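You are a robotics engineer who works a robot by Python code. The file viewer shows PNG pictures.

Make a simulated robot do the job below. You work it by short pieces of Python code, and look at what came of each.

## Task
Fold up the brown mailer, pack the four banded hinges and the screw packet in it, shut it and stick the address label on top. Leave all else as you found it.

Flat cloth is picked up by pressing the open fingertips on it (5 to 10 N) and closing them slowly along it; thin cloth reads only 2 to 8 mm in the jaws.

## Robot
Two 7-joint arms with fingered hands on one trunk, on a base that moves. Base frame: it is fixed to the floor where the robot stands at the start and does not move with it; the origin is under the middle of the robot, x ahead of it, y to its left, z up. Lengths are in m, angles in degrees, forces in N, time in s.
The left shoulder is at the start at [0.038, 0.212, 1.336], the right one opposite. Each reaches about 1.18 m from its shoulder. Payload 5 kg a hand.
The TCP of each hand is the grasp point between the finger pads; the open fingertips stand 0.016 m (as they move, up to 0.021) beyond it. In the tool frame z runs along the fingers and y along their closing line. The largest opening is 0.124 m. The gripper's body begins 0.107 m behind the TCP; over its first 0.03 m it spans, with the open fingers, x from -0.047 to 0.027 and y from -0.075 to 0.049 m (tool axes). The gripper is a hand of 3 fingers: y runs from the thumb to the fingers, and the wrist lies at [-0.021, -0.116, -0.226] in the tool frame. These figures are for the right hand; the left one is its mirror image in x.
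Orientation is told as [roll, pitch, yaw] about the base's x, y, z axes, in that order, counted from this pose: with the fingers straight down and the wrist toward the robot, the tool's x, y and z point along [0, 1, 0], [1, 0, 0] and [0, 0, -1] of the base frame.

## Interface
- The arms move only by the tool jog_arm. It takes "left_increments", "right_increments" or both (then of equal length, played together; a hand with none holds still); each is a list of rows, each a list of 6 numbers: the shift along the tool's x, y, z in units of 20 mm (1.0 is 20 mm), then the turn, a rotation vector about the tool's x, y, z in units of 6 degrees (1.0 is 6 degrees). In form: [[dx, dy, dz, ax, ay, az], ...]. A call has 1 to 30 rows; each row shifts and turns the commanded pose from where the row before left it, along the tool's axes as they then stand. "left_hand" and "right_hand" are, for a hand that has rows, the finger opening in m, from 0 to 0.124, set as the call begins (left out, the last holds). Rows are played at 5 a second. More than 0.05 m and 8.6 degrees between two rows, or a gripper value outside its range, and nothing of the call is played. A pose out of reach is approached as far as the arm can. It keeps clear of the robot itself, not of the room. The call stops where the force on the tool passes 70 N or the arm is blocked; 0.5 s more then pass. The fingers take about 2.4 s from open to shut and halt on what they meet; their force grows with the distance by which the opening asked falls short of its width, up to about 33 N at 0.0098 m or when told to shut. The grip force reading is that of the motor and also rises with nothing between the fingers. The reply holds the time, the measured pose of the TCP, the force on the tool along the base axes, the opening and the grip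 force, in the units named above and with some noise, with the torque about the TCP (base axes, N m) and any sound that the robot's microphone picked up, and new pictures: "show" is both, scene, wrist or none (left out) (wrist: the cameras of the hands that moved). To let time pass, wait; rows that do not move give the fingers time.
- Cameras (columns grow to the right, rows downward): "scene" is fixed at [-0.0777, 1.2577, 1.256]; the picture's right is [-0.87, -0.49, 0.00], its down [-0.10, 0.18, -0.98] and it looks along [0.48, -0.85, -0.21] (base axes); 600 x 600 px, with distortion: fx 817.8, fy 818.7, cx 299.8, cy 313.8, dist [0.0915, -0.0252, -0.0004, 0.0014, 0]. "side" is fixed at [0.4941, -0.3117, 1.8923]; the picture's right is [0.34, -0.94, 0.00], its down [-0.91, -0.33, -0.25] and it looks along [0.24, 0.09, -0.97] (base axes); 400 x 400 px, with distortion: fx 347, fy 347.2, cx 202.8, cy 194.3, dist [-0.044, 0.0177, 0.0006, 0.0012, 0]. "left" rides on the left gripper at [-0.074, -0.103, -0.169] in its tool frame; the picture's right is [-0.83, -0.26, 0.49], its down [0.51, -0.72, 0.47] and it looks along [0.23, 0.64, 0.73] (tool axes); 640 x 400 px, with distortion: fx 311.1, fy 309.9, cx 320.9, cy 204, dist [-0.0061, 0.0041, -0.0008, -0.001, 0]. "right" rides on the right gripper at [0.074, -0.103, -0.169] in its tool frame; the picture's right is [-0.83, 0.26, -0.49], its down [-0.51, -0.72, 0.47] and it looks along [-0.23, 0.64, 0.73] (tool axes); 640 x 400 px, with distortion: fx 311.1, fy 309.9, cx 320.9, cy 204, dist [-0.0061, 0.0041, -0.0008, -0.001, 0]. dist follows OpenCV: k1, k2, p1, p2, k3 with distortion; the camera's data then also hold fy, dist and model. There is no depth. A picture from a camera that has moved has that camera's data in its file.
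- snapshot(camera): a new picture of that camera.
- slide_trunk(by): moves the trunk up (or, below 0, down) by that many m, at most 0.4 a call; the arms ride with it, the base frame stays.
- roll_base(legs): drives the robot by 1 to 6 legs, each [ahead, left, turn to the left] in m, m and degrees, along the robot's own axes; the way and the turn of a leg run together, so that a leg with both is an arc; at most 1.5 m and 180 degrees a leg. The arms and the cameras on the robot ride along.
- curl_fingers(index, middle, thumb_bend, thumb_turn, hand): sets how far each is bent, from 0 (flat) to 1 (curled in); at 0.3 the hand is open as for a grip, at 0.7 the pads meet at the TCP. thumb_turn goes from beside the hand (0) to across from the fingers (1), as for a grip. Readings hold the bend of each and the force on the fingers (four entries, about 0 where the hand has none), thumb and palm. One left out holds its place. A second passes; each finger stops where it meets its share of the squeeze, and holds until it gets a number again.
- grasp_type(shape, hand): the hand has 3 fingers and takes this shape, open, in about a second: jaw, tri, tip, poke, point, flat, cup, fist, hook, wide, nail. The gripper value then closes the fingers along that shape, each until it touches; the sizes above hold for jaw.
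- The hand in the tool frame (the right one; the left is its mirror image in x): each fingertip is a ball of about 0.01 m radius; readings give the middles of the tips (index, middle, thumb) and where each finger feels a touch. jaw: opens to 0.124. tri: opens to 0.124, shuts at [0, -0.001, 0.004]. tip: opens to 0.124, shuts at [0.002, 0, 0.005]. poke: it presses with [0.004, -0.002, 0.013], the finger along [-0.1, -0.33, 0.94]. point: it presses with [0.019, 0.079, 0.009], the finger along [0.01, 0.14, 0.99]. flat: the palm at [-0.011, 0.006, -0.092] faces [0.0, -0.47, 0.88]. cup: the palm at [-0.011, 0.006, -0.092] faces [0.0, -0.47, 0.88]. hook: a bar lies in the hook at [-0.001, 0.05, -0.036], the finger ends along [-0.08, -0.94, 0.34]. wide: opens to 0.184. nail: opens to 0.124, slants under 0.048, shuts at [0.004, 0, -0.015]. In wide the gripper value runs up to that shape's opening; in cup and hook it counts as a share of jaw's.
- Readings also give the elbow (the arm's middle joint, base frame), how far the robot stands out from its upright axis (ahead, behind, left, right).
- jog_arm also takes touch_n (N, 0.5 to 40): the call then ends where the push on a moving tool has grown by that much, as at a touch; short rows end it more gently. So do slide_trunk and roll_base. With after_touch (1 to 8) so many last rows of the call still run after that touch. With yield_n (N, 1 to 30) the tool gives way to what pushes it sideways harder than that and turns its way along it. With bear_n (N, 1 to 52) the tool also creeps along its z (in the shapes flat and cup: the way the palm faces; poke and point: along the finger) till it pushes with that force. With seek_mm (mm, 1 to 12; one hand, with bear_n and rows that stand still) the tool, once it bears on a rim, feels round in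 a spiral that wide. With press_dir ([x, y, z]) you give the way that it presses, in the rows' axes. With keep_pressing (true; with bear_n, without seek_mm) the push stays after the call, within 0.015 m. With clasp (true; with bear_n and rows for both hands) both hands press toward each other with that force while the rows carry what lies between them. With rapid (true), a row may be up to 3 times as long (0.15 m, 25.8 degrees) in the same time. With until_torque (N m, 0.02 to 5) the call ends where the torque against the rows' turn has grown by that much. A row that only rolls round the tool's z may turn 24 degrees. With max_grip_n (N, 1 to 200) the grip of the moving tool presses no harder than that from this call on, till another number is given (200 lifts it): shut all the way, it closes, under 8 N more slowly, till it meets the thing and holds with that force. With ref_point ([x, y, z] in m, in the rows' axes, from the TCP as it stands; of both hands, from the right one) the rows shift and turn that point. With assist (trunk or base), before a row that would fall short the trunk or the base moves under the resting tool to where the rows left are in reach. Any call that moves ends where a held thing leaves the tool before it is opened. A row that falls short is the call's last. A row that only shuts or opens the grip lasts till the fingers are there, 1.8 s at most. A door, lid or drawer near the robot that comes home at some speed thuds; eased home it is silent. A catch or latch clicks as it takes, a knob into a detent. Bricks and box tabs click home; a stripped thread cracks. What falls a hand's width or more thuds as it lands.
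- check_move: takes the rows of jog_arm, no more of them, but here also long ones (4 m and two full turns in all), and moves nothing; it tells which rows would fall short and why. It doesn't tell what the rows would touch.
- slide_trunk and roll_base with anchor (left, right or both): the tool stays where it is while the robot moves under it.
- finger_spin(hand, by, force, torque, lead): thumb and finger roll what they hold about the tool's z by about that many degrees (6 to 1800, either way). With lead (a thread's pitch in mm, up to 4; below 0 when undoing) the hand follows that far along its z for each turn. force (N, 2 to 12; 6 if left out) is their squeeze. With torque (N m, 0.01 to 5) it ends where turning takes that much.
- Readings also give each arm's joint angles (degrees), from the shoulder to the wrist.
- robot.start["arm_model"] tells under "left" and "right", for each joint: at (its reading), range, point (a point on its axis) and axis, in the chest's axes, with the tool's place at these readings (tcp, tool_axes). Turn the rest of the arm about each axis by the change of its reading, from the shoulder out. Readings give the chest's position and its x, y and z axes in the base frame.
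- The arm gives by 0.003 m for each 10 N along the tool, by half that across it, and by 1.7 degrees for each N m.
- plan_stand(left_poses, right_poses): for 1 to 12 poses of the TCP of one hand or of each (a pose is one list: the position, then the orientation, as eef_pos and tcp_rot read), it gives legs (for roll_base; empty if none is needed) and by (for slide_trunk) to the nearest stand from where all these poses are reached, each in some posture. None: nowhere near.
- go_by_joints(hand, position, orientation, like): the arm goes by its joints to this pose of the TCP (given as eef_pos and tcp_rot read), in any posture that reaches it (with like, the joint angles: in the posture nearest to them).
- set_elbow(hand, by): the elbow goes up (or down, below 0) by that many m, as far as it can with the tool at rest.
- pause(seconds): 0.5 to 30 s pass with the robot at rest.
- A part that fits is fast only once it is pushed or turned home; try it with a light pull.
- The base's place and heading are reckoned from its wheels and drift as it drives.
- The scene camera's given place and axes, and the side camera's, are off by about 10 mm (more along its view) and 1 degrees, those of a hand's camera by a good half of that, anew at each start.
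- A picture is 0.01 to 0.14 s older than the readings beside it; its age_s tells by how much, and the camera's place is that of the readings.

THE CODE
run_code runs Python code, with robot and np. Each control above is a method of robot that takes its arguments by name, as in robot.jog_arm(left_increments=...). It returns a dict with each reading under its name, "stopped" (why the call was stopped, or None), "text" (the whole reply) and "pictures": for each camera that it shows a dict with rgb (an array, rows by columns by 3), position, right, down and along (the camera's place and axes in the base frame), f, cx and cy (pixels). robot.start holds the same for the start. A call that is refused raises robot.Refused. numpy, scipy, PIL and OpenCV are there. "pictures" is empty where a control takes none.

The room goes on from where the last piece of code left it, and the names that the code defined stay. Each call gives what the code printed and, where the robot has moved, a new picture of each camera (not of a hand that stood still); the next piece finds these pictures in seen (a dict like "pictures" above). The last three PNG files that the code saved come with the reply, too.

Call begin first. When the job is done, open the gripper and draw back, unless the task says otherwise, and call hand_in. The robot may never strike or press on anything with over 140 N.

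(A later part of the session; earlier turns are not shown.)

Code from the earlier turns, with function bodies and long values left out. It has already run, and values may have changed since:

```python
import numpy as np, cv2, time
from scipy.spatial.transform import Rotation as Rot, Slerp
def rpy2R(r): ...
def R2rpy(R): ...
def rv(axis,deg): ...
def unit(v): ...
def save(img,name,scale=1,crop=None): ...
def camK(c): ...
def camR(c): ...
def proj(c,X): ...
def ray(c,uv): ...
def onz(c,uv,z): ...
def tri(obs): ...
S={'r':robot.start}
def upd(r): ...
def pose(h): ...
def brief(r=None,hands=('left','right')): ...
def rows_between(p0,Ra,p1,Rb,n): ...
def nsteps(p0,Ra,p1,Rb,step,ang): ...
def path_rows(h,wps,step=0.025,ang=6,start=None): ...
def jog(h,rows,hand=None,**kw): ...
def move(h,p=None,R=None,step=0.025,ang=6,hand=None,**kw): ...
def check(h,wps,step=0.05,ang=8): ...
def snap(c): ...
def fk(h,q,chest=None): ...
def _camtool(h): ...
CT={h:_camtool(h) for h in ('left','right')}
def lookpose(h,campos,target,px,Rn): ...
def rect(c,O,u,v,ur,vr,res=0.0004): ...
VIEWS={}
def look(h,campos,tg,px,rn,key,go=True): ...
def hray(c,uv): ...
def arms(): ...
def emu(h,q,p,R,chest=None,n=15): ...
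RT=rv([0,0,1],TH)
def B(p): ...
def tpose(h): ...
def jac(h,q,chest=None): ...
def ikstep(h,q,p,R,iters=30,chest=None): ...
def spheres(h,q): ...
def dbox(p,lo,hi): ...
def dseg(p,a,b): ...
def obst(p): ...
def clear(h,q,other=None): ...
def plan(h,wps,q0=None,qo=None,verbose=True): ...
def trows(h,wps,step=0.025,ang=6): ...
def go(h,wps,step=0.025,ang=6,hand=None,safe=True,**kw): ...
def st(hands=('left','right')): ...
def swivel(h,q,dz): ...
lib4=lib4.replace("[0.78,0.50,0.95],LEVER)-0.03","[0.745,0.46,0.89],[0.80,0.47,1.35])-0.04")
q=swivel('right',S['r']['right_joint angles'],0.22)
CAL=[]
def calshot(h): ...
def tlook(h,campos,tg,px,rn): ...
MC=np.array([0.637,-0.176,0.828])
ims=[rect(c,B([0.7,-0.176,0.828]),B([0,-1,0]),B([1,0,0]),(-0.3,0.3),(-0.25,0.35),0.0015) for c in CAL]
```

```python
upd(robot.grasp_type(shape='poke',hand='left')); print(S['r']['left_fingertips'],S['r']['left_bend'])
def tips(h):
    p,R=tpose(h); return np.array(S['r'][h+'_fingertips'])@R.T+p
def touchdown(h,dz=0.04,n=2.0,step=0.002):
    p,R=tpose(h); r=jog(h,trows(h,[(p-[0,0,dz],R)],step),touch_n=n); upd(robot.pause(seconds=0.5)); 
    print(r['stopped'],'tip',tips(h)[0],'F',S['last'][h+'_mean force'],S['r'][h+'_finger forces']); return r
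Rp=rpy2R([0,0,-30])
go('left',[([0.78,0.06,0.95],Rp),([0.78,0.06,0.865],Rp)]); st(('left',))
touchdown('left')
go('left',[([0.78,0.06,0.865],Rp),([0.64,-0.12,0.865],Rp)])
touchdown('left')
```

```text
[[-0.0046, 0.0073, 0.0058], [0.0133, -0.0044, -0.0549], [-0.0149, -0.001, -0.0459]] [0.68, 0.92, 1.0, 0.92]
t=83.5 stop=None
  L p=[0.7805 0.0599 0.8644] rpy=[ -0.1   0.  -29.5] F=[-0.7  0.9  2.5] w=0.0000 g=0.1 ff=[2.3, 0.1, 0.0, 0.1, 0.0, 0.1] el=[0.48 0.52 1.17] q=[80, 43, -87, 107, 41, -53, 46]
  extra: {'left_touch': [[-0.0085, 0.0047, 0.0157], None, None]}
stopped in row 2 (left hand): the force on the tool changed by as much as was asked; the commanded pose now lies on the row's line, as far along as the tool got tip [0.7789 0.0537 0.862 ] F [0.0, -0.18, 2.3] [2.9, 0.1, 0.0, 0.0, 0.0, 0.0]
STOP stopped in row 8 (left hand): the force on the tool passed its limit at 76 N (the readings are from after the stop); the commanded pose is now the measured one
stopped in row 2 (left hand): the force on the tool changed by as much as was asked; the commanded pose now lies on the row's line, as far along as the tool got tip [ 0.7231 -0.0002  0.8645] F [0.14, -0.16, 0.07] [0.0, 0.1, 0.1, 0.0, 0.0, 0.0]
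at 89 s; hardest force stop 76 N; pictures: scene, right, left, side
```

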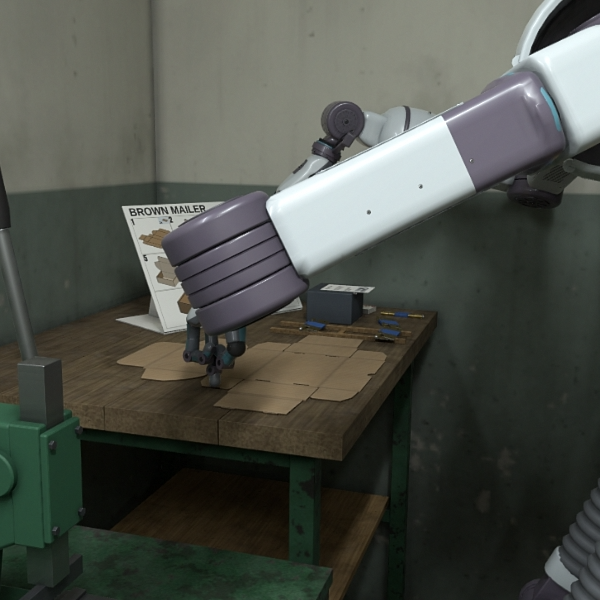

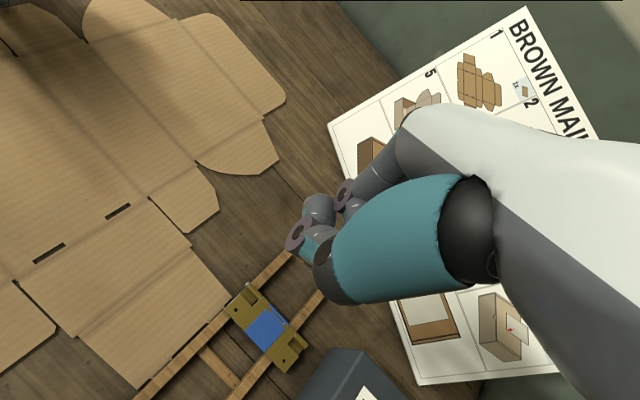

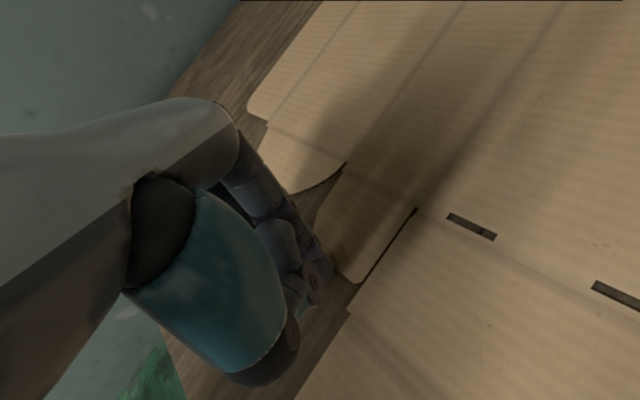

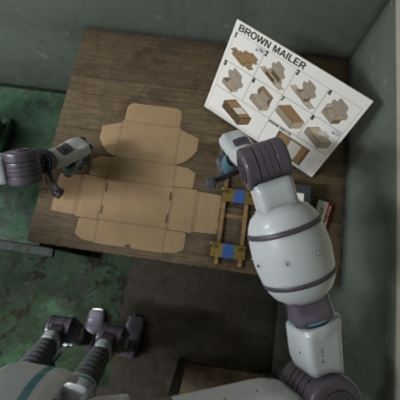

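```python
p,R=tpose('left'); go('left',[(p+[0,0,0.05],R)],step=0.01); st(('left',))
ZT=0.852
lib4=lib4.replace("ZT=0.825","ZT=0.852").replace("[1.26,0.15,0.827]","[1.26,0.15,0.853]").replace("[0.76,-0.58,0.915]","[0.76,-0.58,0.94]"); open('/workdir/lib4.py','w').write(lib4); exec(lib4)
a=snap('side')['rgb']; b=VIEWS['side1']['rgb']
save(np.hstack([a[150:290,170:340],b[150:290,170:340]]),'a.png',4)
RO=B([0.7,-0.176,0.854]); RES=0.0006
ref=rect(CAL[5],RO,B([0,-1,0]),B([1,0,0]),(-0.3,0.3),(-0.25,0.35),RES)
save(ref,'b.png')
save(rect(CAL[2],RO,B([0,-1,0]),B([1,0,0]),(-0.3,0.3),(-0.25,0.35),RES),'c.png')
```

```text
t=90.4 stop=None
  L p=[0.7241 0.0038 0.9189] rpy=[  2.8   0.3 -28.1] F=[-0.2  0.2  0.7] w=0.0000 g=0.1 ff=[0.0, 0.0, 0.1, 0.0, 0.0, 0.0] el=[0.49 0.49 1.16] q=[79, 39, -84, 117, 36, -68, 54]
at 90 s; pictures: scene, left, side, a.png, b.png, c.png
```

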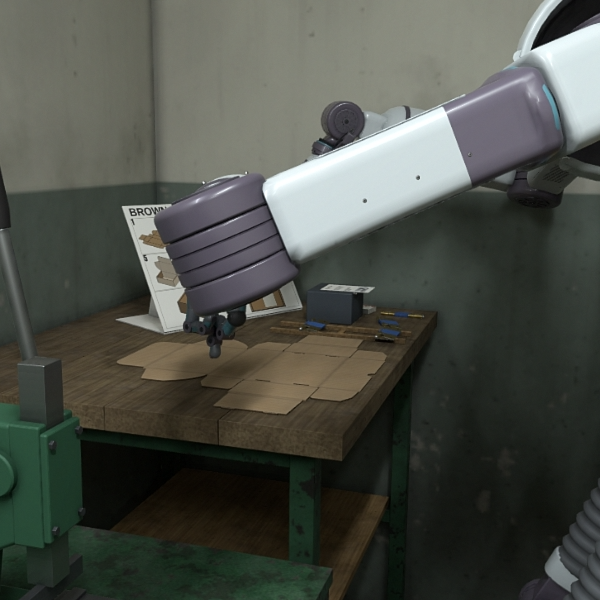

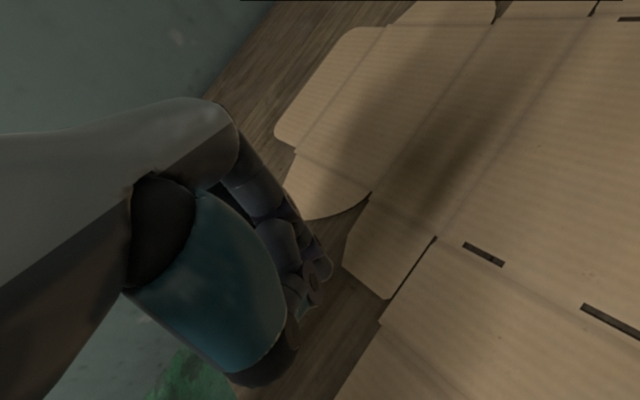

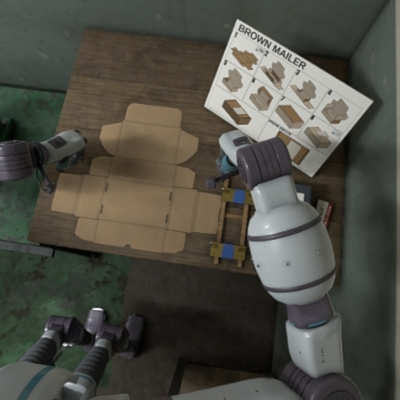

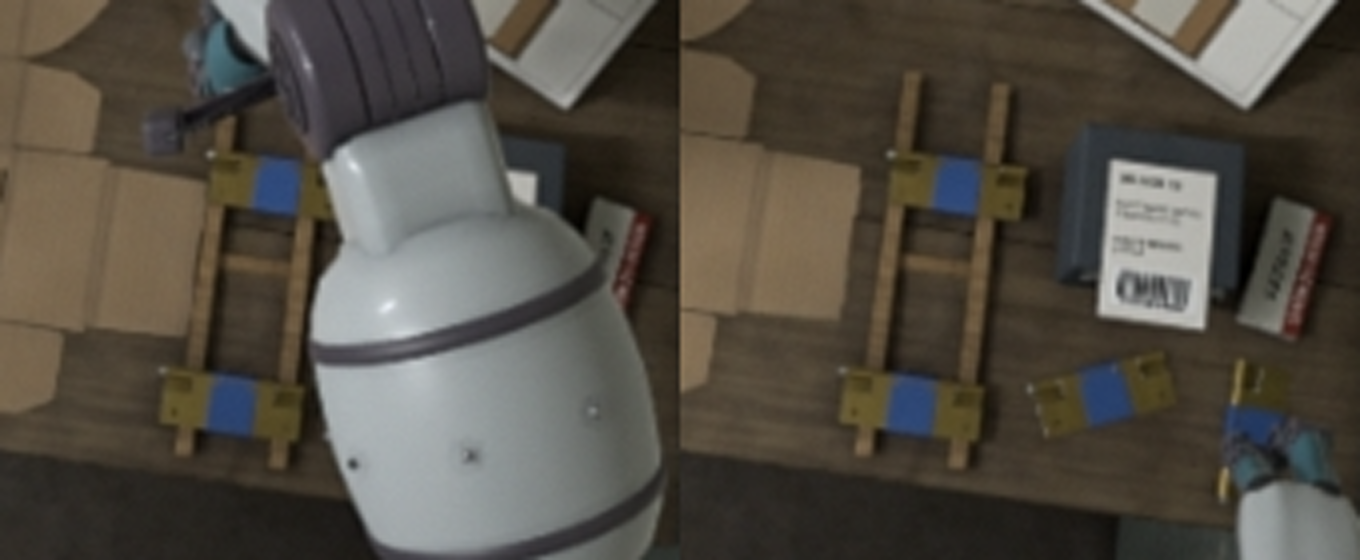

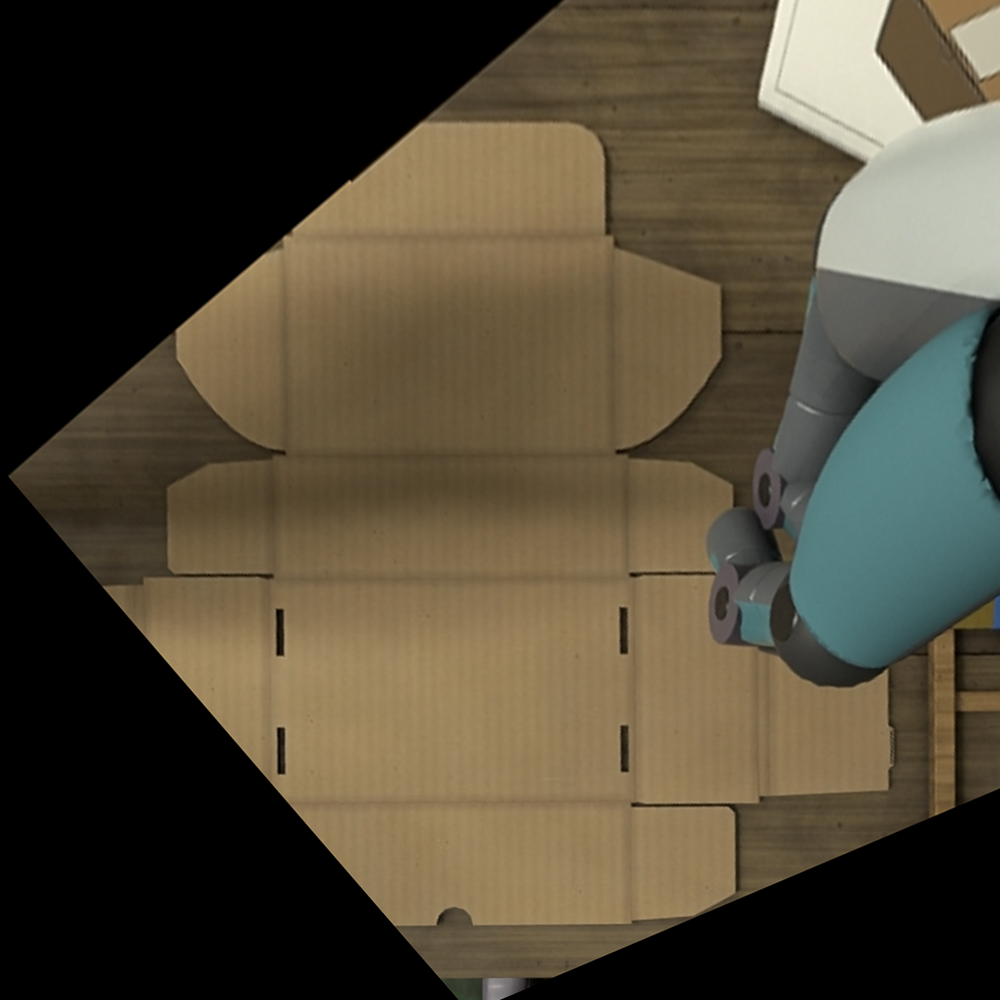

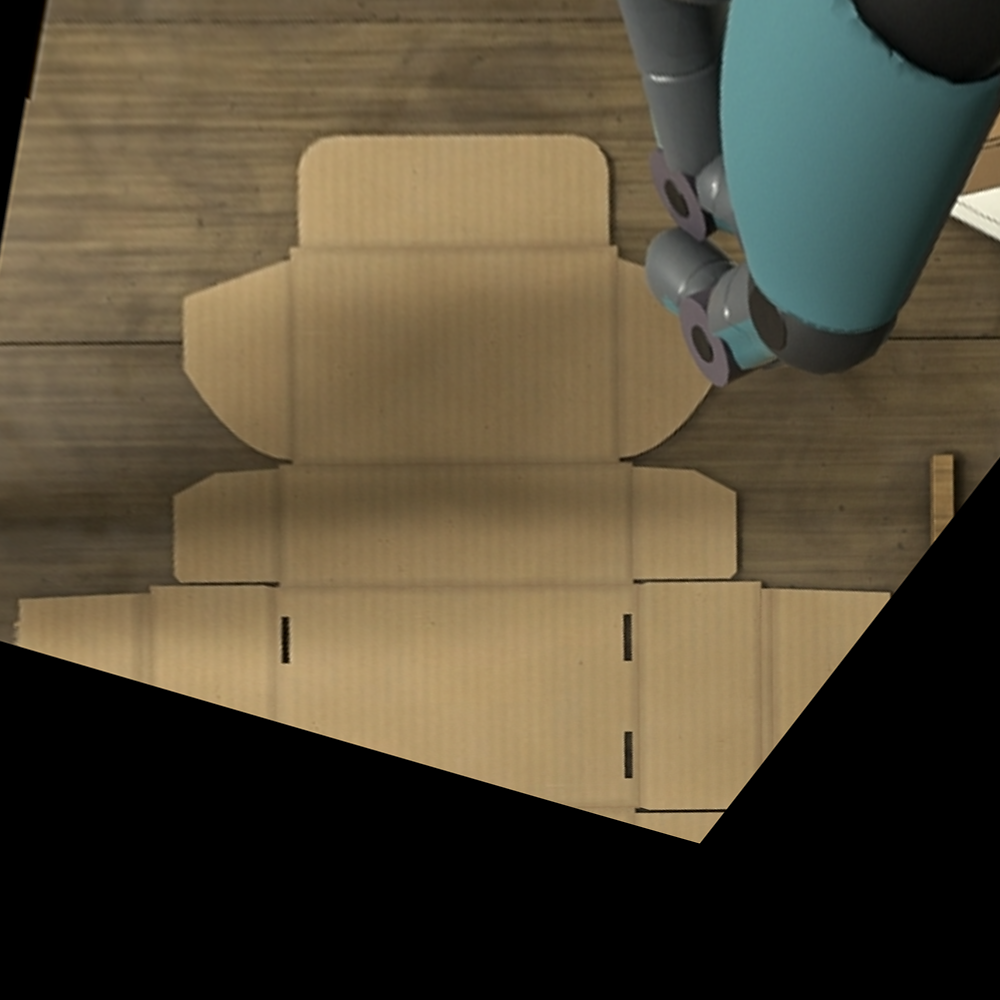

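```python
from scipy.optimize import least_squares
def outline():
    # half outline (u toward the back, v to the left), from the front centre to the tuck centre
    a=[(-0.130,0),(-0.1315,0.006),(-0.135,0.009),(-0.140,0.0105),(-0.140,0.1065),(-0.138,0.1065),(-0.136,0.146),(-0.123,0.169),(-0.072,0.169),(-0.0695,0.166),(-0.0695,0.1065),(-0.0675,0.1065),(-0.0675,0.184),(-0.064,0.184),(-0.060,0.262),(-0.048,0.262),(-0.048,0.265),(-0.023,0.265),(-0.023,0.262),(0.023,0.262),(0.023,0.265),(0.048,0.265),(0.048,0.262),(0.060,0.262),(0.064,0.184),(0.0675,0.184),(0.0675,0.1065),(0.0695,0.1065),(0.0695,0.166),(0.072,0.169),(0.123,0.169),(0.136,0.146),(0.139,0.1065),(0.141,0.1065),(0.141,0.0985),(0.144,0.0985),(0.146,0.111),(0.153,0.124),(0.172,0.144),(0.199,0.163),(0.242,0.163),(0.265,0.0985),(0.272,0.0985),(0.272,0.0925),(0.321,0.0925),(0.331,0.090),(0.338,0.083),(0.341,0.0725),(0.341,0)]
    a=np.array(a); return np.r_[a,(a*[1,-1])[::-1]]
OUT=outline()
def synth(res,ur,vr,ss=3):
    H=int(round((ur[1]-ur[0])/res)); W=int(round((vr[1]-vr[0])/res)); im=np.full((H*ss,W*ss),70,np.uint8)
    f=lambda P:np.round(np.c_[(vr[1]-P[:,1])/res*ss+(ss-1)/2,(ur[1]-P[:,0])/res*ss+(ss-1)/2]).astype(np.int32)
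    cv2.fillPoly(im,[f(OUT)],150)
    for su_ in (1,-1):
        for sv_ in (1,-1): cv2.fillPoly(im,[f(np.array([(0.0215,0.101),(0.0495,0.101),(0.0495,0.1055),(0.0215,0.1055)])*[su_,sv_])],50)
    return cv2.resize(im,(W,H),interpolation=cv2.INTER_AREA)
KP=[(-0.135,0)]
for s in (1,-1):
    KP+=[(0.0355,s*0.103),(-0.0355,s*0.103),(0.0685,s*0.169),(-0.0685,s*0.169),(0.143,s*0.104),(0.242,s*0.163),(0.270,s*0.095),(0.335,s*0.086),(0.060,s*0.262),(-0.060,s*0.262),(-0.128,s*0.160),(0.128,s*0.160),(0.0685,s*0.108),(-0.0685,s*0.108)]
KP=np.array(KP)
res=0.0006; ur=(-0.2,0.4); vr=(-0.33,0.33)
SY=synth(res,ur,vr)
def mrect(c,M,z,res=res):
    # M=(X,Y,yaw) of the mailer in the bench frame
    Rm=RT@rv([0,0,1],M[2]); return rect(c,B([M[0],M[1],z]),-Rm[:,1],Rm[:,0],(-vr[1],-vr[0]),ur,res)
def match(c,M,z,search=0.014,half=0.018,thr=0.8,blur=1.0):
    im=mrect(c,M,z).astype(np.float32); g=im[...,0]; valid=im.sum(2)>8; Rm=RT@rv([0,0,1],M[2]); out={}
    sy=cv2.GaussianBlur(SY.astype(np.float32),(0,0),blur); hs=int(half/res); ss=int(search/res)
    for i,k in enumerate(KP):
        x=int(round((vr[1]-k[1])/res)); y=int(round((ur[1]-k[0])/res))
        T=sy[y-hs:y+hs+1,x-hs:x+hs+1]; W=g[y-hs-ss:y+hs+ss+1,x-hs-ss:x+hs+ss+1]
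        m=cv2.matchTemplate(W,T,cv2.TM_CCOEFF_NORMED); j,l=np.unravel_index(m.argmax(),m.shape)
        if m[j,l]<thr or j in(0,2*ss) or l in(0,2*ss): continue
        if not valid[y-hs+j-ss:y+hs+1+j-ss,x-hs+l-ss:x+hs+1+l-ss].all(): continue
        dj=0.5*(m[j-1,l]-m[j+1,l])/(m[j-1,l]-2*m[j,l]+m[j+1,l]); dl=0.5*(m[j,l-1]-m[j,l+1])/(m[j,l-1]-2*m[j,l]+m[j,l+1])
        u=k[0]-(j+dj-ss)*res; v=k[1]-(l+dl-ss)*res
        out[i]=proj(c,B([M[0],M[1],z])+Rm@np.array([u,v,0]))[0]
    return out
M0=(0.636,-0.149,0.3)
OBS=[match(c,M0,0.854) for c in CAL]; print([len(o) for o in OBS])
oS=match(VIEWS['side1'],(0.637,-0.176,0.3),0.828,blur=3,thr=0.75); oC=match(VIEWS['scene0'],(0.640,-0.176,0.3),0.828,blur=3,thr=0.7,search=0.02); print(len(oS),len(oC))
def handcam(h,tcp,x,base):
    p,R=tcp; t,Mc=CT[h]; t=t+x[:3]; Mc=Rot.from_rotvec(x[3:6]).as_matrix()@Mc; A=Mc@R.T
    return {**base,'position':p+R@t,'right':A[0],'down':A[1],'along':A[2]}
def fixcam(base,x):
    A=Rot.from_rotvec(x[3:6]).as_matrix()@camR(base); return {**base,'position':np.array(base['position'])+x[:3],'right':A[0],'down':A[1],'along':A[2]}
def resid(x):
    M=x[24:27]; z=x[27]; sc_=x[28]; dk=x[29:].reshape(-1,2); Rm=RT@rv([0,0,1],M[2])
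    X=B([M[0],M[1],z])+np.c_[KP*sc_+dk,np.zeros(len(KP))]@Rm.T; r=[]
    for c,o in zip(CAL,OBS):
        cc=handcam(c['hand'],c['tcp'],x[0:6] if c['hand']=='left' else x[6:12],c)
        if o: r.append((proj(cc,X[list(o)])-np.array(list(o.values()))).ravel())
    for c,o,xx in ((VIEWS['side1'],oS,x[12:18]),(VIEWS['scene0'],oC,x[18:24])):
        r.append((proj(fixcam(c,xx),X[list(o)])-np.array(list(o.values()))).ravel())
    r+= [x[0:3]/0.005*0.5,x[3:6]/0.01*0.5,x[6:9]/0.005*0.5,x[9:12]/0.01*0.5,x[12:15]/0.03*0.5,x[15:18]/0.02*0.5,x[18:21]/0.03*0.5,x[21:24]/0.02*0.5,[(z-0.854)/0.003*0.5],dk.ravel()/0.001*0.5]
    return np.concatenate(r)
x0=np.r_[np.zeros(24),M0,0.854,1,np.zeros(2*len(KP))]
sol=least_squares(resid,x0,loss='soft_l1',f_scale=0.7,x_scale='jac'); x=sol.x; rr=resid(x)
print('L',x[0:3],np.degrees(x[3:6]),'\nR',x[6:9],np.degrees(x[9:12]),'\nside',x[12:15],np.degrees(x[15:18]),'\nscene',x[18:21],np.degrees(x[21:24]),'\nM',x[24:29])
i=0
for o in OBS+[oS,oC]:
    e=rr[i:i+2*len(o)].reshape(-1,2); i+=2*len(o); print(len(o),np.round(e.mean(0),2),np.round(np.median(np.abs(e)),2),np.round(np.abs(e).max(),1))
print(np.round(x[29:].reshape(-1,2)*1000,1).tolist())
```

```text
[12, 12, 16, 18, 12, 16, 13, 14, 16, 9, 15]
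1 24
L [-0.0021  0.0095  0.0087] [0.5668 0.2019 0.0327] 
R [0.0001 0.0058 0.0029] [ 0.4413 -0.0799 -0.3527] 
side [-0.0026  0.0219  0.0046] [-0.1283  0.5541 -0.1026] 
scene [ 0.0118 -0.0248  0.0035] [-0.4054  0.0015  0.8559] 
M [ 0.6378 -0.1502 -0.021   0.8545  0.9839]
12 [-0.25 -0.38] 0.33 1.0
12 [ 0.3  -0.19] 0.26 0.7
16 [-0.8  -0.49] 0.59 1.3
18 [-0.12  0.35] 0.23 1.0
12 [0.82 0.48] 0.58 1.3
16 [-0.12 -0.14] 0.16 0.7
13 [0.19 0.03] 0.17 0.6
14 [-0.08  0.16] 0.19 0.7
16 [0.41 0.73] 0.54 1.2
9 [ 0.03 -0.31] 0.21 1.4
15 [-0.14 -0.32] 0.17 1.2
1 [-0.02 -0.  ] 0.01 0.0
24 [ 0.02 -0.01] 0.1 0.9
[[-0.2, 0.1], [0.2, -0.6], [-0.3, -0.4], [1.1, -0.3], [-1.2, -0.2], [0.2, 0.2], [0.9, -0.6], [0.3, 0.3], [-1.5, 0.1], [0.7, -0.1], [-1.1, 0.4], [0.1, 0.0], [-0.2, -0.1], [1.4, -0.1], [-1.2, 0.2], [0.3, -0.1], [0.2, -0.1], [1.4, 0.0], [-1.0, 0.1], [-0.0, -0.1], [0.5, 0.7], [-0.1, -0.6], [-1.1, -0.2], [1.3, 0.4], [-0.9, 0.3], [-0.0, -0.0], [-0.2, 0.1], [1.3, 0.2], [-0.8, 0.5]]
at 90 s; pictures: none, as the robot has not moved
```

```python
KP0=KP.copy(); OUT=OUT*0.984; KP=KP*0.984
def synth(res,ur,vr,ss=3):
    H=int(round((ur[1]-ur[0])/res)); W=int(round((vr[1]-vr[0])/res)); im=np.full((H*ss,W*ss),70,np.uint8)
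    f=lambda P:np.round(np.c_[(vr[1]-P[:,1])/res*ss+(ss-1)/2,(ur[1]-P[:,0])/res*ss+(ss-1)/2]).astype(np.int32)
    cv2.fillPoly(im,[f(OUT)],150)
    for su_ in (1,-1):
        for sv_ in (1,-1): cv2.fillPoly(im,[f(0.984*np.array([(0.0215,0.101),(0.0495,0.101),(0.0495,0.1055),(0.0215,0.1055)])*[su_,sv_])],50)
    return cv2.resize(im,(W,H),interpolation=cv2.INTER_AREA)
SY=synth(res,ur,vr)
M1=x[24:27].copy()
OBS=[match(handcam(c['hand'],c['tcp'],x[0:6] if c['hand']=='left' else x[6:12],c),M1,0.8545,search=0.006) for c in CAL]
oS=match(VIEWS['side1'],(0.637,-0.176,0.0),0.828,blur=3.5,thr=0.6,search=0.02); print(len(oS))
oC=match(fixcam(VIEWS['scene0'],x[18:24]),M1,0.8545,blur=3,thr=0.7,search=0.006)
x[28]=1
sol=least_squares(resid,x,loss='soft_l1',f_scale=0.7,x_scale='jac'); x=sol.x; rr=resid(x)
print('L',x[0:3],np.degrees(x[3:6]),'\nR',x[6:9],np.degrees(x[9:12]),'\nside',x[12:15],np.degrees(x[15:18]),'\nscene',x[18:21],np.degrees(x[21:24]),'\nM',x[24:29])
i=0
for o in OBS+[oS,oC]:
    e=rr[i:i+2*len(o)].reshape(-1,2); i+=2*len(o); print(len(o),np.round(e.mean(0),2),np.round(np.median(np.abs(e)),2),np.round(np.abs(e).max(),1))
XC={'left':x[0:6].copy(),'right':x[6:12].copy(),'side':x[12:18].copy(),'scene':x[18:24].copy()}
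def toT(c): return {**c,**{k:RT.T@np.array(c[k]) for k in ('position','right','down','along')}}
def shot(n):
    r=robot.snapshot(camera=n); c=r['pictures'][n]
    if n in ('left','right'):
        p=np.array(r[n+'_eef_pos']) if n+'_eef_pos' in r else pose(n)[0]; R=rpy2R(r[n+'_tcp_rot']) if n+'_tcp_rot' in r else pose(n)[1]
        return toT(handcam(n,(p,R),XC[n],c))
    return toT(fixcam(c,XC[n]))
def top(c,z,xr,yr,res=0.0006):
    return rect(c,np.array([0,0,z]),np.array([0,-1.,0]),np.array([1.,0,0]),(-yr[1],-yr[0]),xr,res)
print(robot.snapshot(camera='left').keys())
cs=[toT(handcam(c['hand'],c['tcp'],XC[c['hand']],c)) for c in CAL]
Rm=rv([0,0,1],x[26]); Mp=np.array([x[24],x[25],x[27]])
ims=np.array([rect(c,Mp,-Rm[:,1],Rm[:,0],(-0.28,0.28),(-0.17,0.35),0.0004) for c in cs]).astype(np.float32)
ims[ims.sum(3)<10]=np.nan
ims*= (120/np.nanmedian(ims[:,850:1000,550:850],axis=(1,2)))[:,None,None,:]*np.array([1.25,1,0.7])
med=np.nan_to_num(np.nanmedian(ims,0)).clip(0,255).astype(np.uint8); save(med,'a.png')
```

```text
4
L [-0.0024  0.0096  0.0087] [0.5955 0.2157 0.0218] 
R [0.0002 0.006  0.0029] [ 0.4799 -0.0626 -0.3561] 
side [-0.0817  0.103   0.0323] [-2.185  -4.642   1.5265] 
scene [ 0.0111 -0.0266  0.0034] [-0.3998  0.0603  0.8579] 
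M [ 0.6377 -0.1502 -0.0313  0.8544  0.9996]
15 [-0.21 -0.31] 0.31 1.2
12 [ 0.29 -0.19] 0.25 0.6
17 [-0.79 -0.46] 0.62 1.1
18 [-0.11  0.33] 0.23 1.1
12 [0.79 0.48] 0.63 1.2
16 [-0.1  -0.15] 0.16 0.6
13 [0.22 0.05] 0.18 0.8
14 [-0.07  0.13] 0.2 0.7
16 [0.41 0.74] 0.57 1.2
9 [ 0.07 -0.31] 0.2 1.3
15 [-0.14 -0.3 ] 0.2 1.0
4 [ 0.16 -0.18] 0.44 1.5
28 [ 0.01 -0.01] 0.12 0.7
dict_keys(['stopped', 'text', 'taken', 'pictures'])
code27:37: RuntimeWarning: All-NaN slice encountered
  med=np.nan_to_num(np.nanmedian(ims,0)).clip(0,255).astype(np.uint8); save(med,'a.png')
at 90 s; pictures: a.png
```

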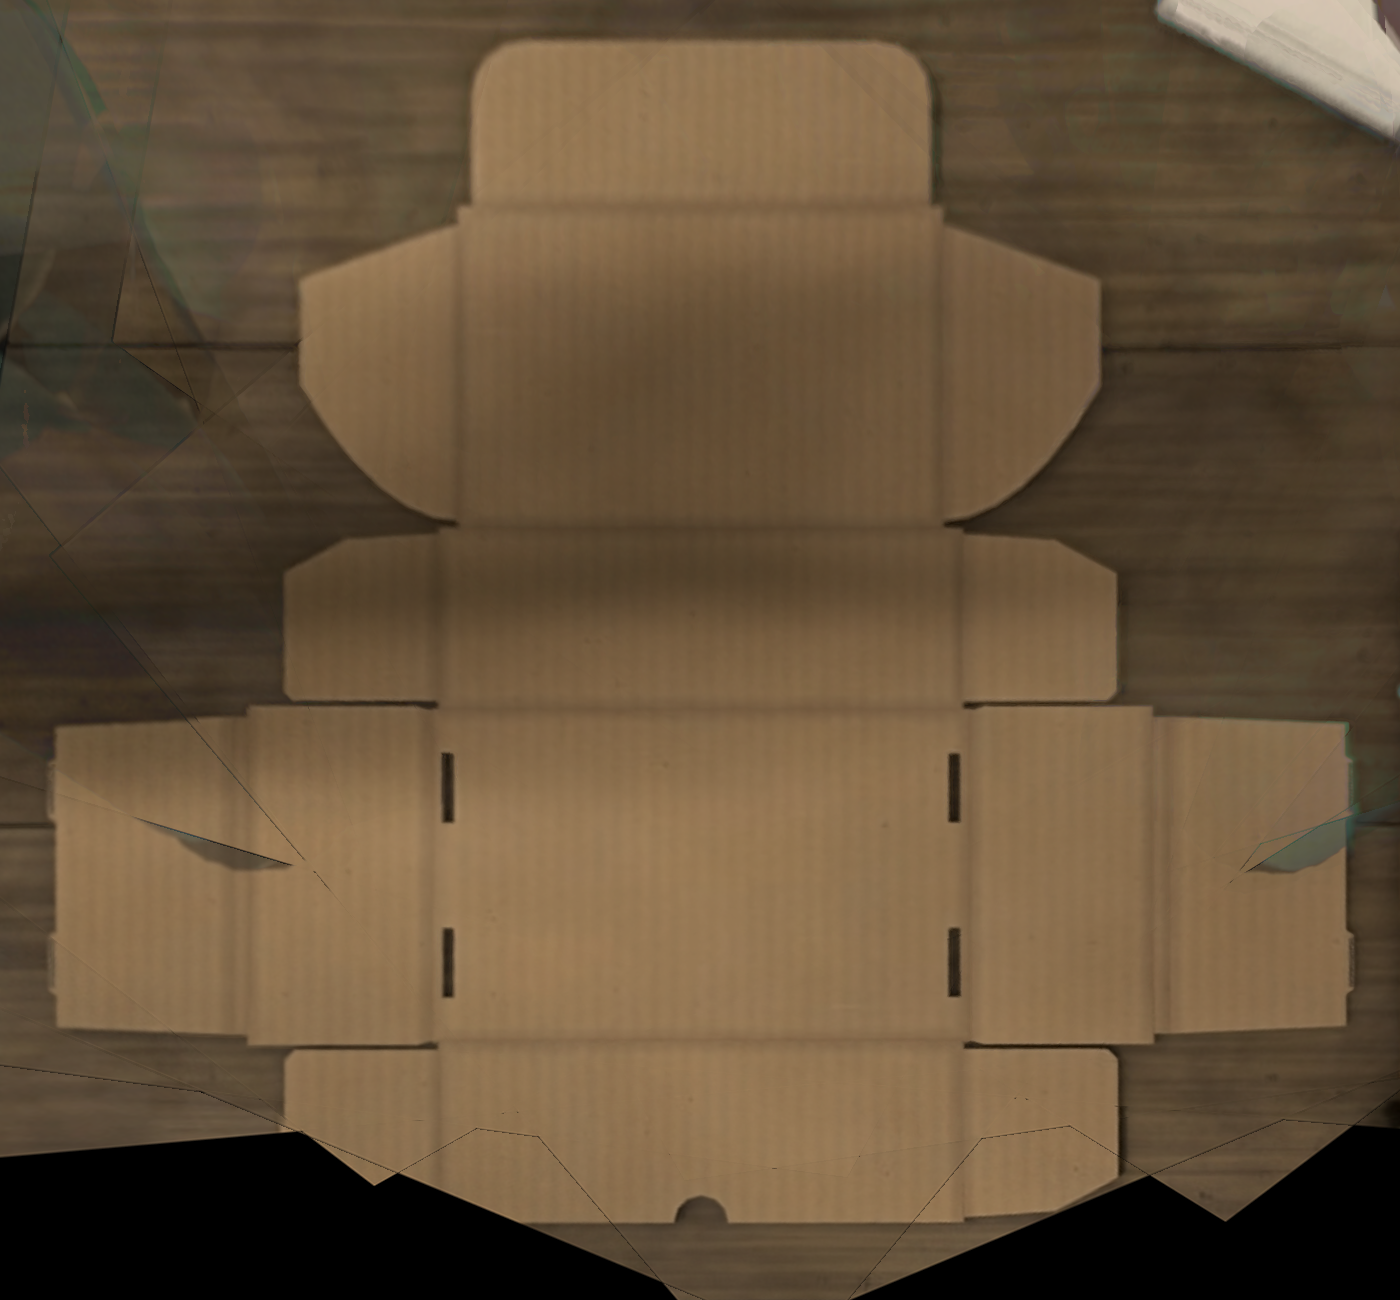

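```python
oS=match(VIEWS['side1'],(0.647,-0.143,0.0),0.828,blur=3.5,thr=0.7,search=0.012); print(len(oS))
x[12:18]=0
sol=least_squares(resid,x,loss='soft_l1',f_scale=0.7,x_scale='jac'); x=sol.x; rr=resid(x)
print('L',x[0:3],np.degrees(x[3:6]),'\nR',x[6:9],np.degrees(x[9:12]),'\nside',x[12:15],np.degrees(x[15:18]),'\nscene',x[18:21],np.degrees(x[21:24]),'\nM',x[24:29])
XC={'left':x[0:6].copy(),'right':x[6:12].copy(),'side':x[12:18].copy(),'scene':x[18:24].copy()}
np.savez('/workdir/xc.npz',**XC)
lib5=r'''
# mailer model: panel -> (parent, hinge point (u,v), outward direction (u,v), outline in flat coordinates)
def _mir(P): return [(a,-b) for a,b in P]
PAN={'floor':(None,None,None,[(-.0658,-.1085),(-.0658,.1085),(.0658,.1085),(.0658,-.1085)]),
 'front':('floor',(-.0658,0),(-1,0),[(-.0658,-.105),(-.0658,.105),(-.1386,.105),(-.1386,.0105),(-.132,.008),(-.128,0),(-.132,-.008),(-.1386,-.0105),(-.1386,-.105)]),
 'back':('floor',(.0658,0),(1,0),[(.0658,-.105),(.0658,.105),(.1394,.105),(.1394,-.105)]),
 'lid':('back',(.1394,0),(1,0),[(.1394,-.097),(.1394,.097),(.2674,.097),(.2674,-.097)]),
 'tuck':('lid',(.2674,0),(1,0),[(.2674,-.092),(.2674,.092),(.314,.092),(.324,.0895),(.3315,.082),(.334,.072),(.334,-.072),(.3315,-.082),(.324,-.0895),(.314,-.092)])}
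for n,s in (('L',1),('R',-1)):
    m=(lambda P:P) if s==1 else _mir
    ear=[(.070,.105),(.070,.163),(.073,.1666),(.121,.1666),(.1345,.142),(.137,.105)]
    PAN['fear'+n]=('front',(0,s*.105),(0,s),m([(-a,b) for a,b in ear]))
    PAN['bear'+n]=('back',(0,s*.105),(0,s),m(ear))
    PAN['side'+n]=('floor',(0,s*.1085),(0,s),m([(-.0676,.1085),(-.0676,.181),(.0676,.181),(.0676,.1085)]))
    PAN['strip'+n]=('side'+n,(0,s*.181),(0,s),m([(-.0637,.181),(-.0635,.188),(.0635,.188),(.0637,.181)]))
    PAN['inner'+n]=('strip'+n,(0,s*.188),(0,s),m([(-.0635,.188),(-.0605,.258),(-.047,.258),(-.046,.261),(-.024,.261),(-.023,.258),(.023,.258),(.024,.261),(.046,.261),(.047,.258),(.0605,.258),(.0635,.188)]))
    PAN['dust'+n]=('lid',(0,s*.097),(0,s),m([(.1415,.097),(.144,.109),(.152,.124),(.168,.141),(.196,.1605),(.238,.1605),(.2605,.097)]))
def panelT(st_):
    Rm=rv([0,0,1],st_['yaw']); 
    if st_.get('pitch') or st_.get('roll'): Rm=Rm@rv([0,1,0],st_.get('pitch',0))@rv([1,0,0],st_.get('roll',0))
    T={'floor':(Rm,np.array([st_['X'],st_['Y'],st_.get('Z',0.8540)]))}
    for n,(par,hp,d,P) in PAN.items():
        if par is None: continue
        ax=np.cross([d[0],d[1],0],[0,0,1]); Rl=rv(ax,st_.get(n,0)); hp3=np.array([hp[0],hp[1],0.])
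        Rp,tp=T[par]; T[n]=(Rp@Rl, Rp@(hp3-Rl@hp3)+tp)
    return T
def mpt(st_,n,u,v,w=0):
    R,t=panelT(st_)[n]; return R@np.array([u,v,w])+t
def overlay(c,st_,scale=2,only=None,col=(0,255,0),crop=None,gain=1):
    im=cv2.resize(c['rgb'],None,fx=scale,fy=scale,interpolation=cv2.INTER_CUBIC)
    if gain!=1: im=np.clip(im.astype(float)*gain,0,255).astype(np.uint8)
    T=panelT(st_); A=camR(c)
    for n,(par,hp,d,P) in PAN.items():
        if only is not None and n not in only: continue
        X=np.c_[np.array(P),np.zeros(len(P))]@T[n][0].T+T[n][1]
        for a,b in zip(X,np.roll(X,-1,0)):
            s=np.linspace(0,1,8)[:,None]; Y=a+(b-a)*s; Yc=(Y-c['position'])@A.T
            ok=(Yc[:,2]>0.03)&(np.abs(Yc[:,0]/Yc[:,2])<1.3)&(np.abs(Yc[:,1]/Yc[:,2])<1.0)
            if ok.sum()<2: continue
            uv=(proj(c,Y[ok])+0.5)*scale-0.5
            cv2.polylines(im,[np.round(uv*16).astype(np.int32)],False,col,1,cv2.LINE_AA,4)
    if crop is not None: im=im[crop[1]*scale:crop[3]*scale,crop[0]*scale:crop[2]*scale]
    return im
'''
open('/workdir/lib5.py','w').write(lib5); exec(lib5)
MS={'X':x[24],'Y':x[25],'yaw':x[26]}
save(overlay(toT(fixcam(VIEWS['side1'],XC['side'])),MS,5,crop=(20,80,250,280)),'a.png')
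save(overlay(toT(fixcam(VIEWS['scene0'],XC['scene'])),MS,4,crop=(90,300,420,450)),'b.png')
c=toT(handcam('right',CAL[6]['tcp'],XC['right'],CAL[6])); save(overlay(c,MS),'c.png')
```

```text
25
L [-0.0023  0.0095  0.0087] [0.5885 0.2125 0.0253] 
R [0.0002 0.006  0.0028] [ 0.4829 -0.0752 -0.3502] 
side [-0.0001  0.0004  0.0025] [ 0.1262 -0.112   0.2003] 
scene [ 0.011  -0.0267  0.0034] [-0.3979  0.0658  0.857 ] 
M [ 0.6377 -0.1502 -0.0292  0.8544  0.9995]
at 90 s; pictures: a.png, b.png, c.png
```

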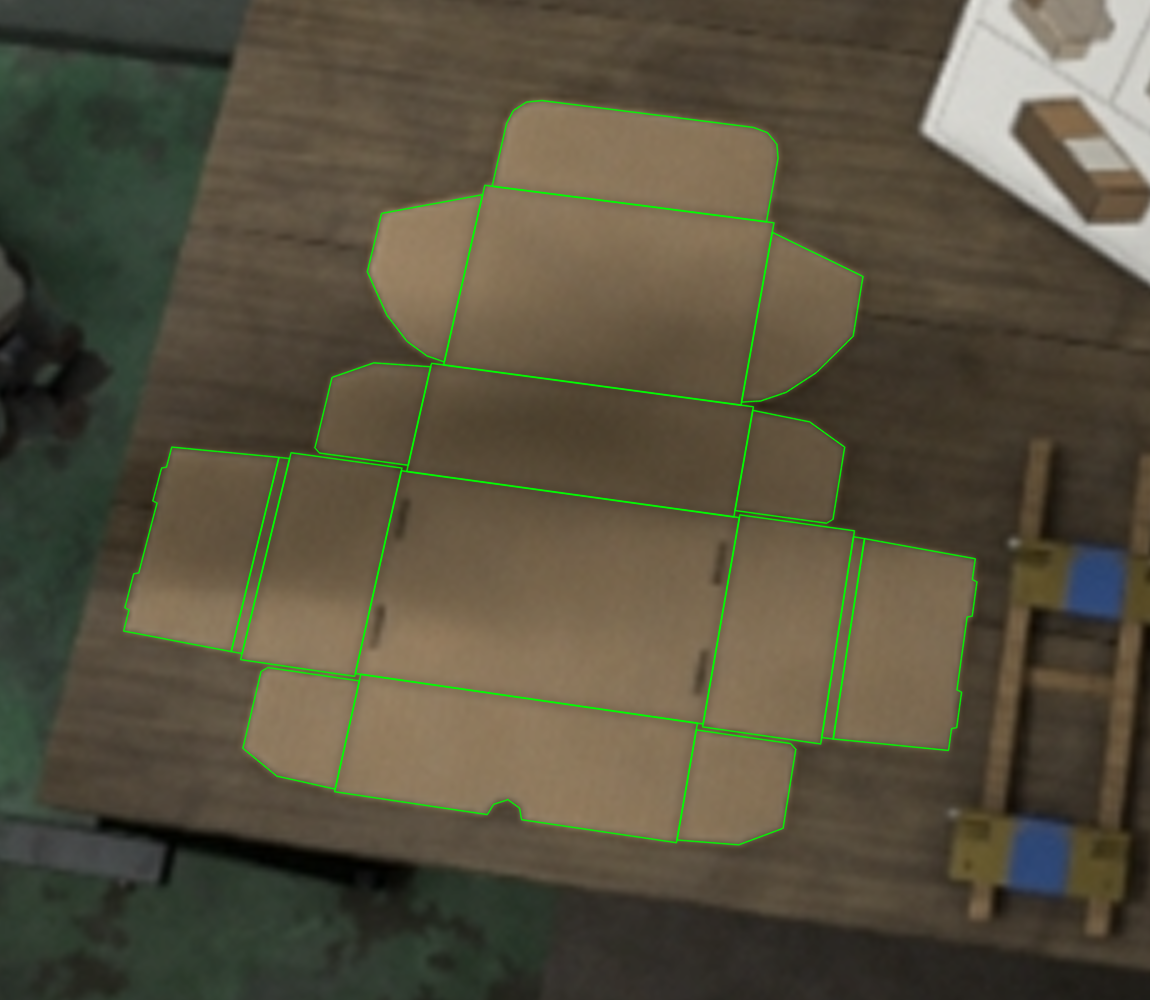

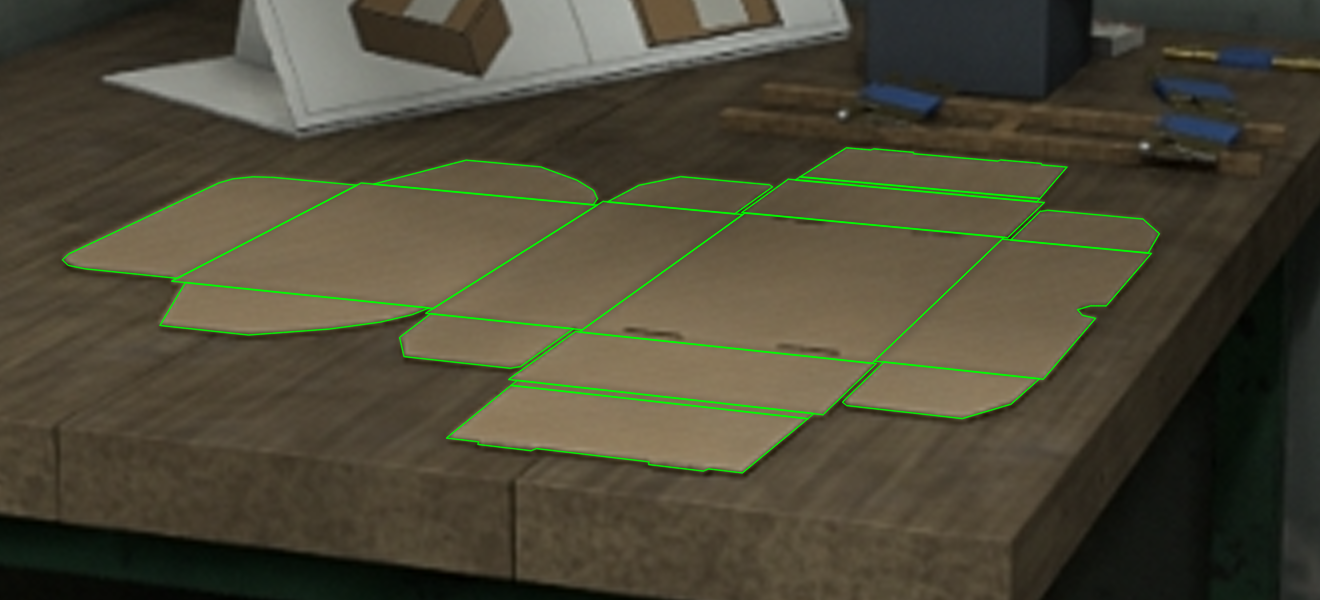

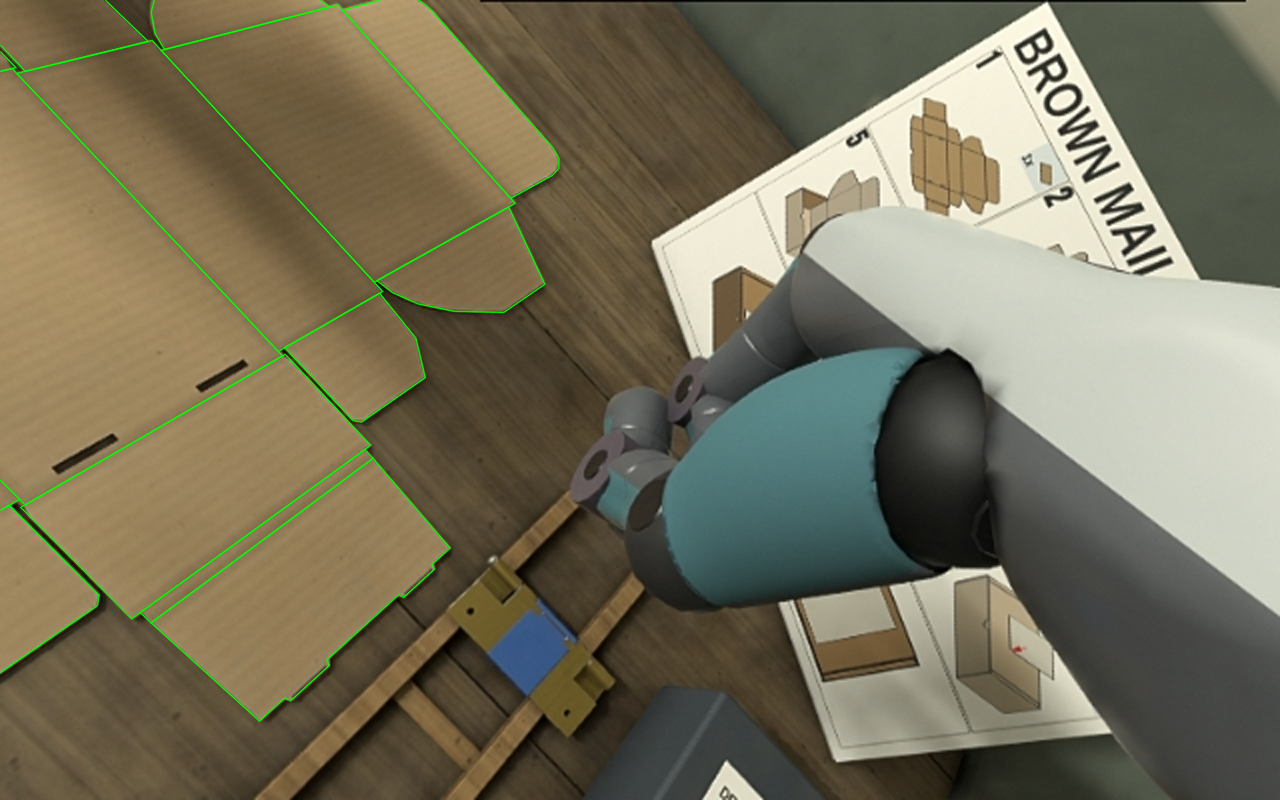

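```python
sd=toT(fixcam(VIEWS['side1'],XC['side'])); sc=toT(fixcam(VIEWS['scene0'],XC['scene']))
print('side corners',onz(sd,np.array([[255,88],[1048,178],[1020,858],[85,720]])/3-0.33,0.852))
print('scene corners',onz(sc,[(90+1012/4-.4,300+540/4-.4),(90+1042/3-.3,180+394/3-.3),(90+60/4-.4,300+425/4-.4)],0.852))
print('sheet',tri([(sc,(90+222/3,180+461/3)),(sd,(613/3,319/3))]),tri([(sc,(90+97/3,180+78/3)),(sd,(712/3,58/3))]),tri([(sc,(90+637/3,180+386/3)),(sd,(935/3,530/3))]))
go('left',[([0.72,0.02,1.0],rpy2R([0,0,-30]))])
FT={}
for b in (0,0.1,0.2,0.3,0.4,0.5,0.6,0.7,0.8,0.9,1.0):
    r=upd(robot.curl_fingers(index=b,middle=b,thumb_bend=0.0,thumb_turn=1.0,hand='right')); r=upd(robot.pause(seconds=0.5))
    FT[('f',b)]=r['right_fingertips']; print(b,r['right_bend'],r['right_fingertips'])
```

```text
side corners [[ 1.2306  0.1343  0.852 ]
 [ 1.2411 -0.8106  0.852 ]
 [ 0.4673 -0.8094  0.852 ]
 [ 0.4678  0.1316  0.852 ]]
scene corners [[ 0.4647  0.1383  0.852 ]
 [ 0.4652 -0.7991  0.852 ]
 [ 0.8483  0.1378  0.852 ]]
sheet (array([ 0.9844, -0.3354,  0.8519]), [array([0.1, 0.1]), array([-0. , -0.1])]) (array([ 1.1141, -0.4051,  1.1145]), [array([0.2, 0.2]), array([-0. , -0.2])]) (array([ 0.7889, -0.7058,  0.8518]), [array([-0.3, -0.1]), array([0. , 0.3])])
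0 [0.74, 0.71, 0.0, 1.0] [[0.0098, 0.0221, -0.0235], [-0.0137, 0.0251, -0.0154], [0.0019, -0.0963, -0.0091]]
0.1 [0.33, 0.21, 0.0, 1.0] [[0.0114, 0.0729, -0.0067], [-0.0151, 0.0915, -0.0032], [0.0023, -0.0957, -0.0088]]
0.2 [0.22, 0.2, 0.0, 1.0] [[0.01, 0.0871, -0.0029], [-0.015, 0.0945, 0.0008], [0.0023, -0.0957, -0.0088]]
0.3 [0.31, 0.3, 0.0, 1.0] [[0.0093, 0.0714, 0.0036], [-0.0148, 0.072, 0.0051], [0.0023, -0.0957, -0.0088]]
0.4 [0.4, 0.4, 0.01, 0.96] [[0.0086, 0.0552, 0.005], [-0.015, 0.0575, 0.0051], [0.0036, -0.0973, -0.01]]
0.5 [0.5, 0.5, 0.0, 1.0] [[0.0076, 0.0406, 0.0052], [-0.0154, 0.0407, 0.0051], [0.0034, -0.0962, -0.0093]]
0.6 [0.59, 0.6, 0.0, 1.0] [[0.0079, 0.0247, 0.005], [-0.0163, 0.0266, 0.0057], [0.0034, -0.0962, -0.0093]]
0.7 [0.7, 0.7, 0.0, 1.0] [[0.0079, 0.0099, 0.0057], [-0.0166, 0.0105, 0.0059], [0.0034, -0.0962, -0.0093]]
0.8 [0.8, 0.8, 0.0, 1.0] [[0.0078, -0.0137, -0.0173], [-0.0148, -0.0117, -0.0192], [0.0034, -0.0962, -0.0093]]
0.9 [0.9, 0.9, 0.0, 1.0] [[0.0066, -0.0192, -0.046], [-0.013, -0.0159, -0.0467], [0.0034, -0.0962, -0.0093]]
1.0 [1.0, 1.0, 0.0, 1.0] [[0.0082, -0.0068, -0.0704], [-0.0127, -0.008, -0.0707], [0.0034, -0.0962, -0.0093]]
at 109 s; pictures: scene, right, left, side
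```

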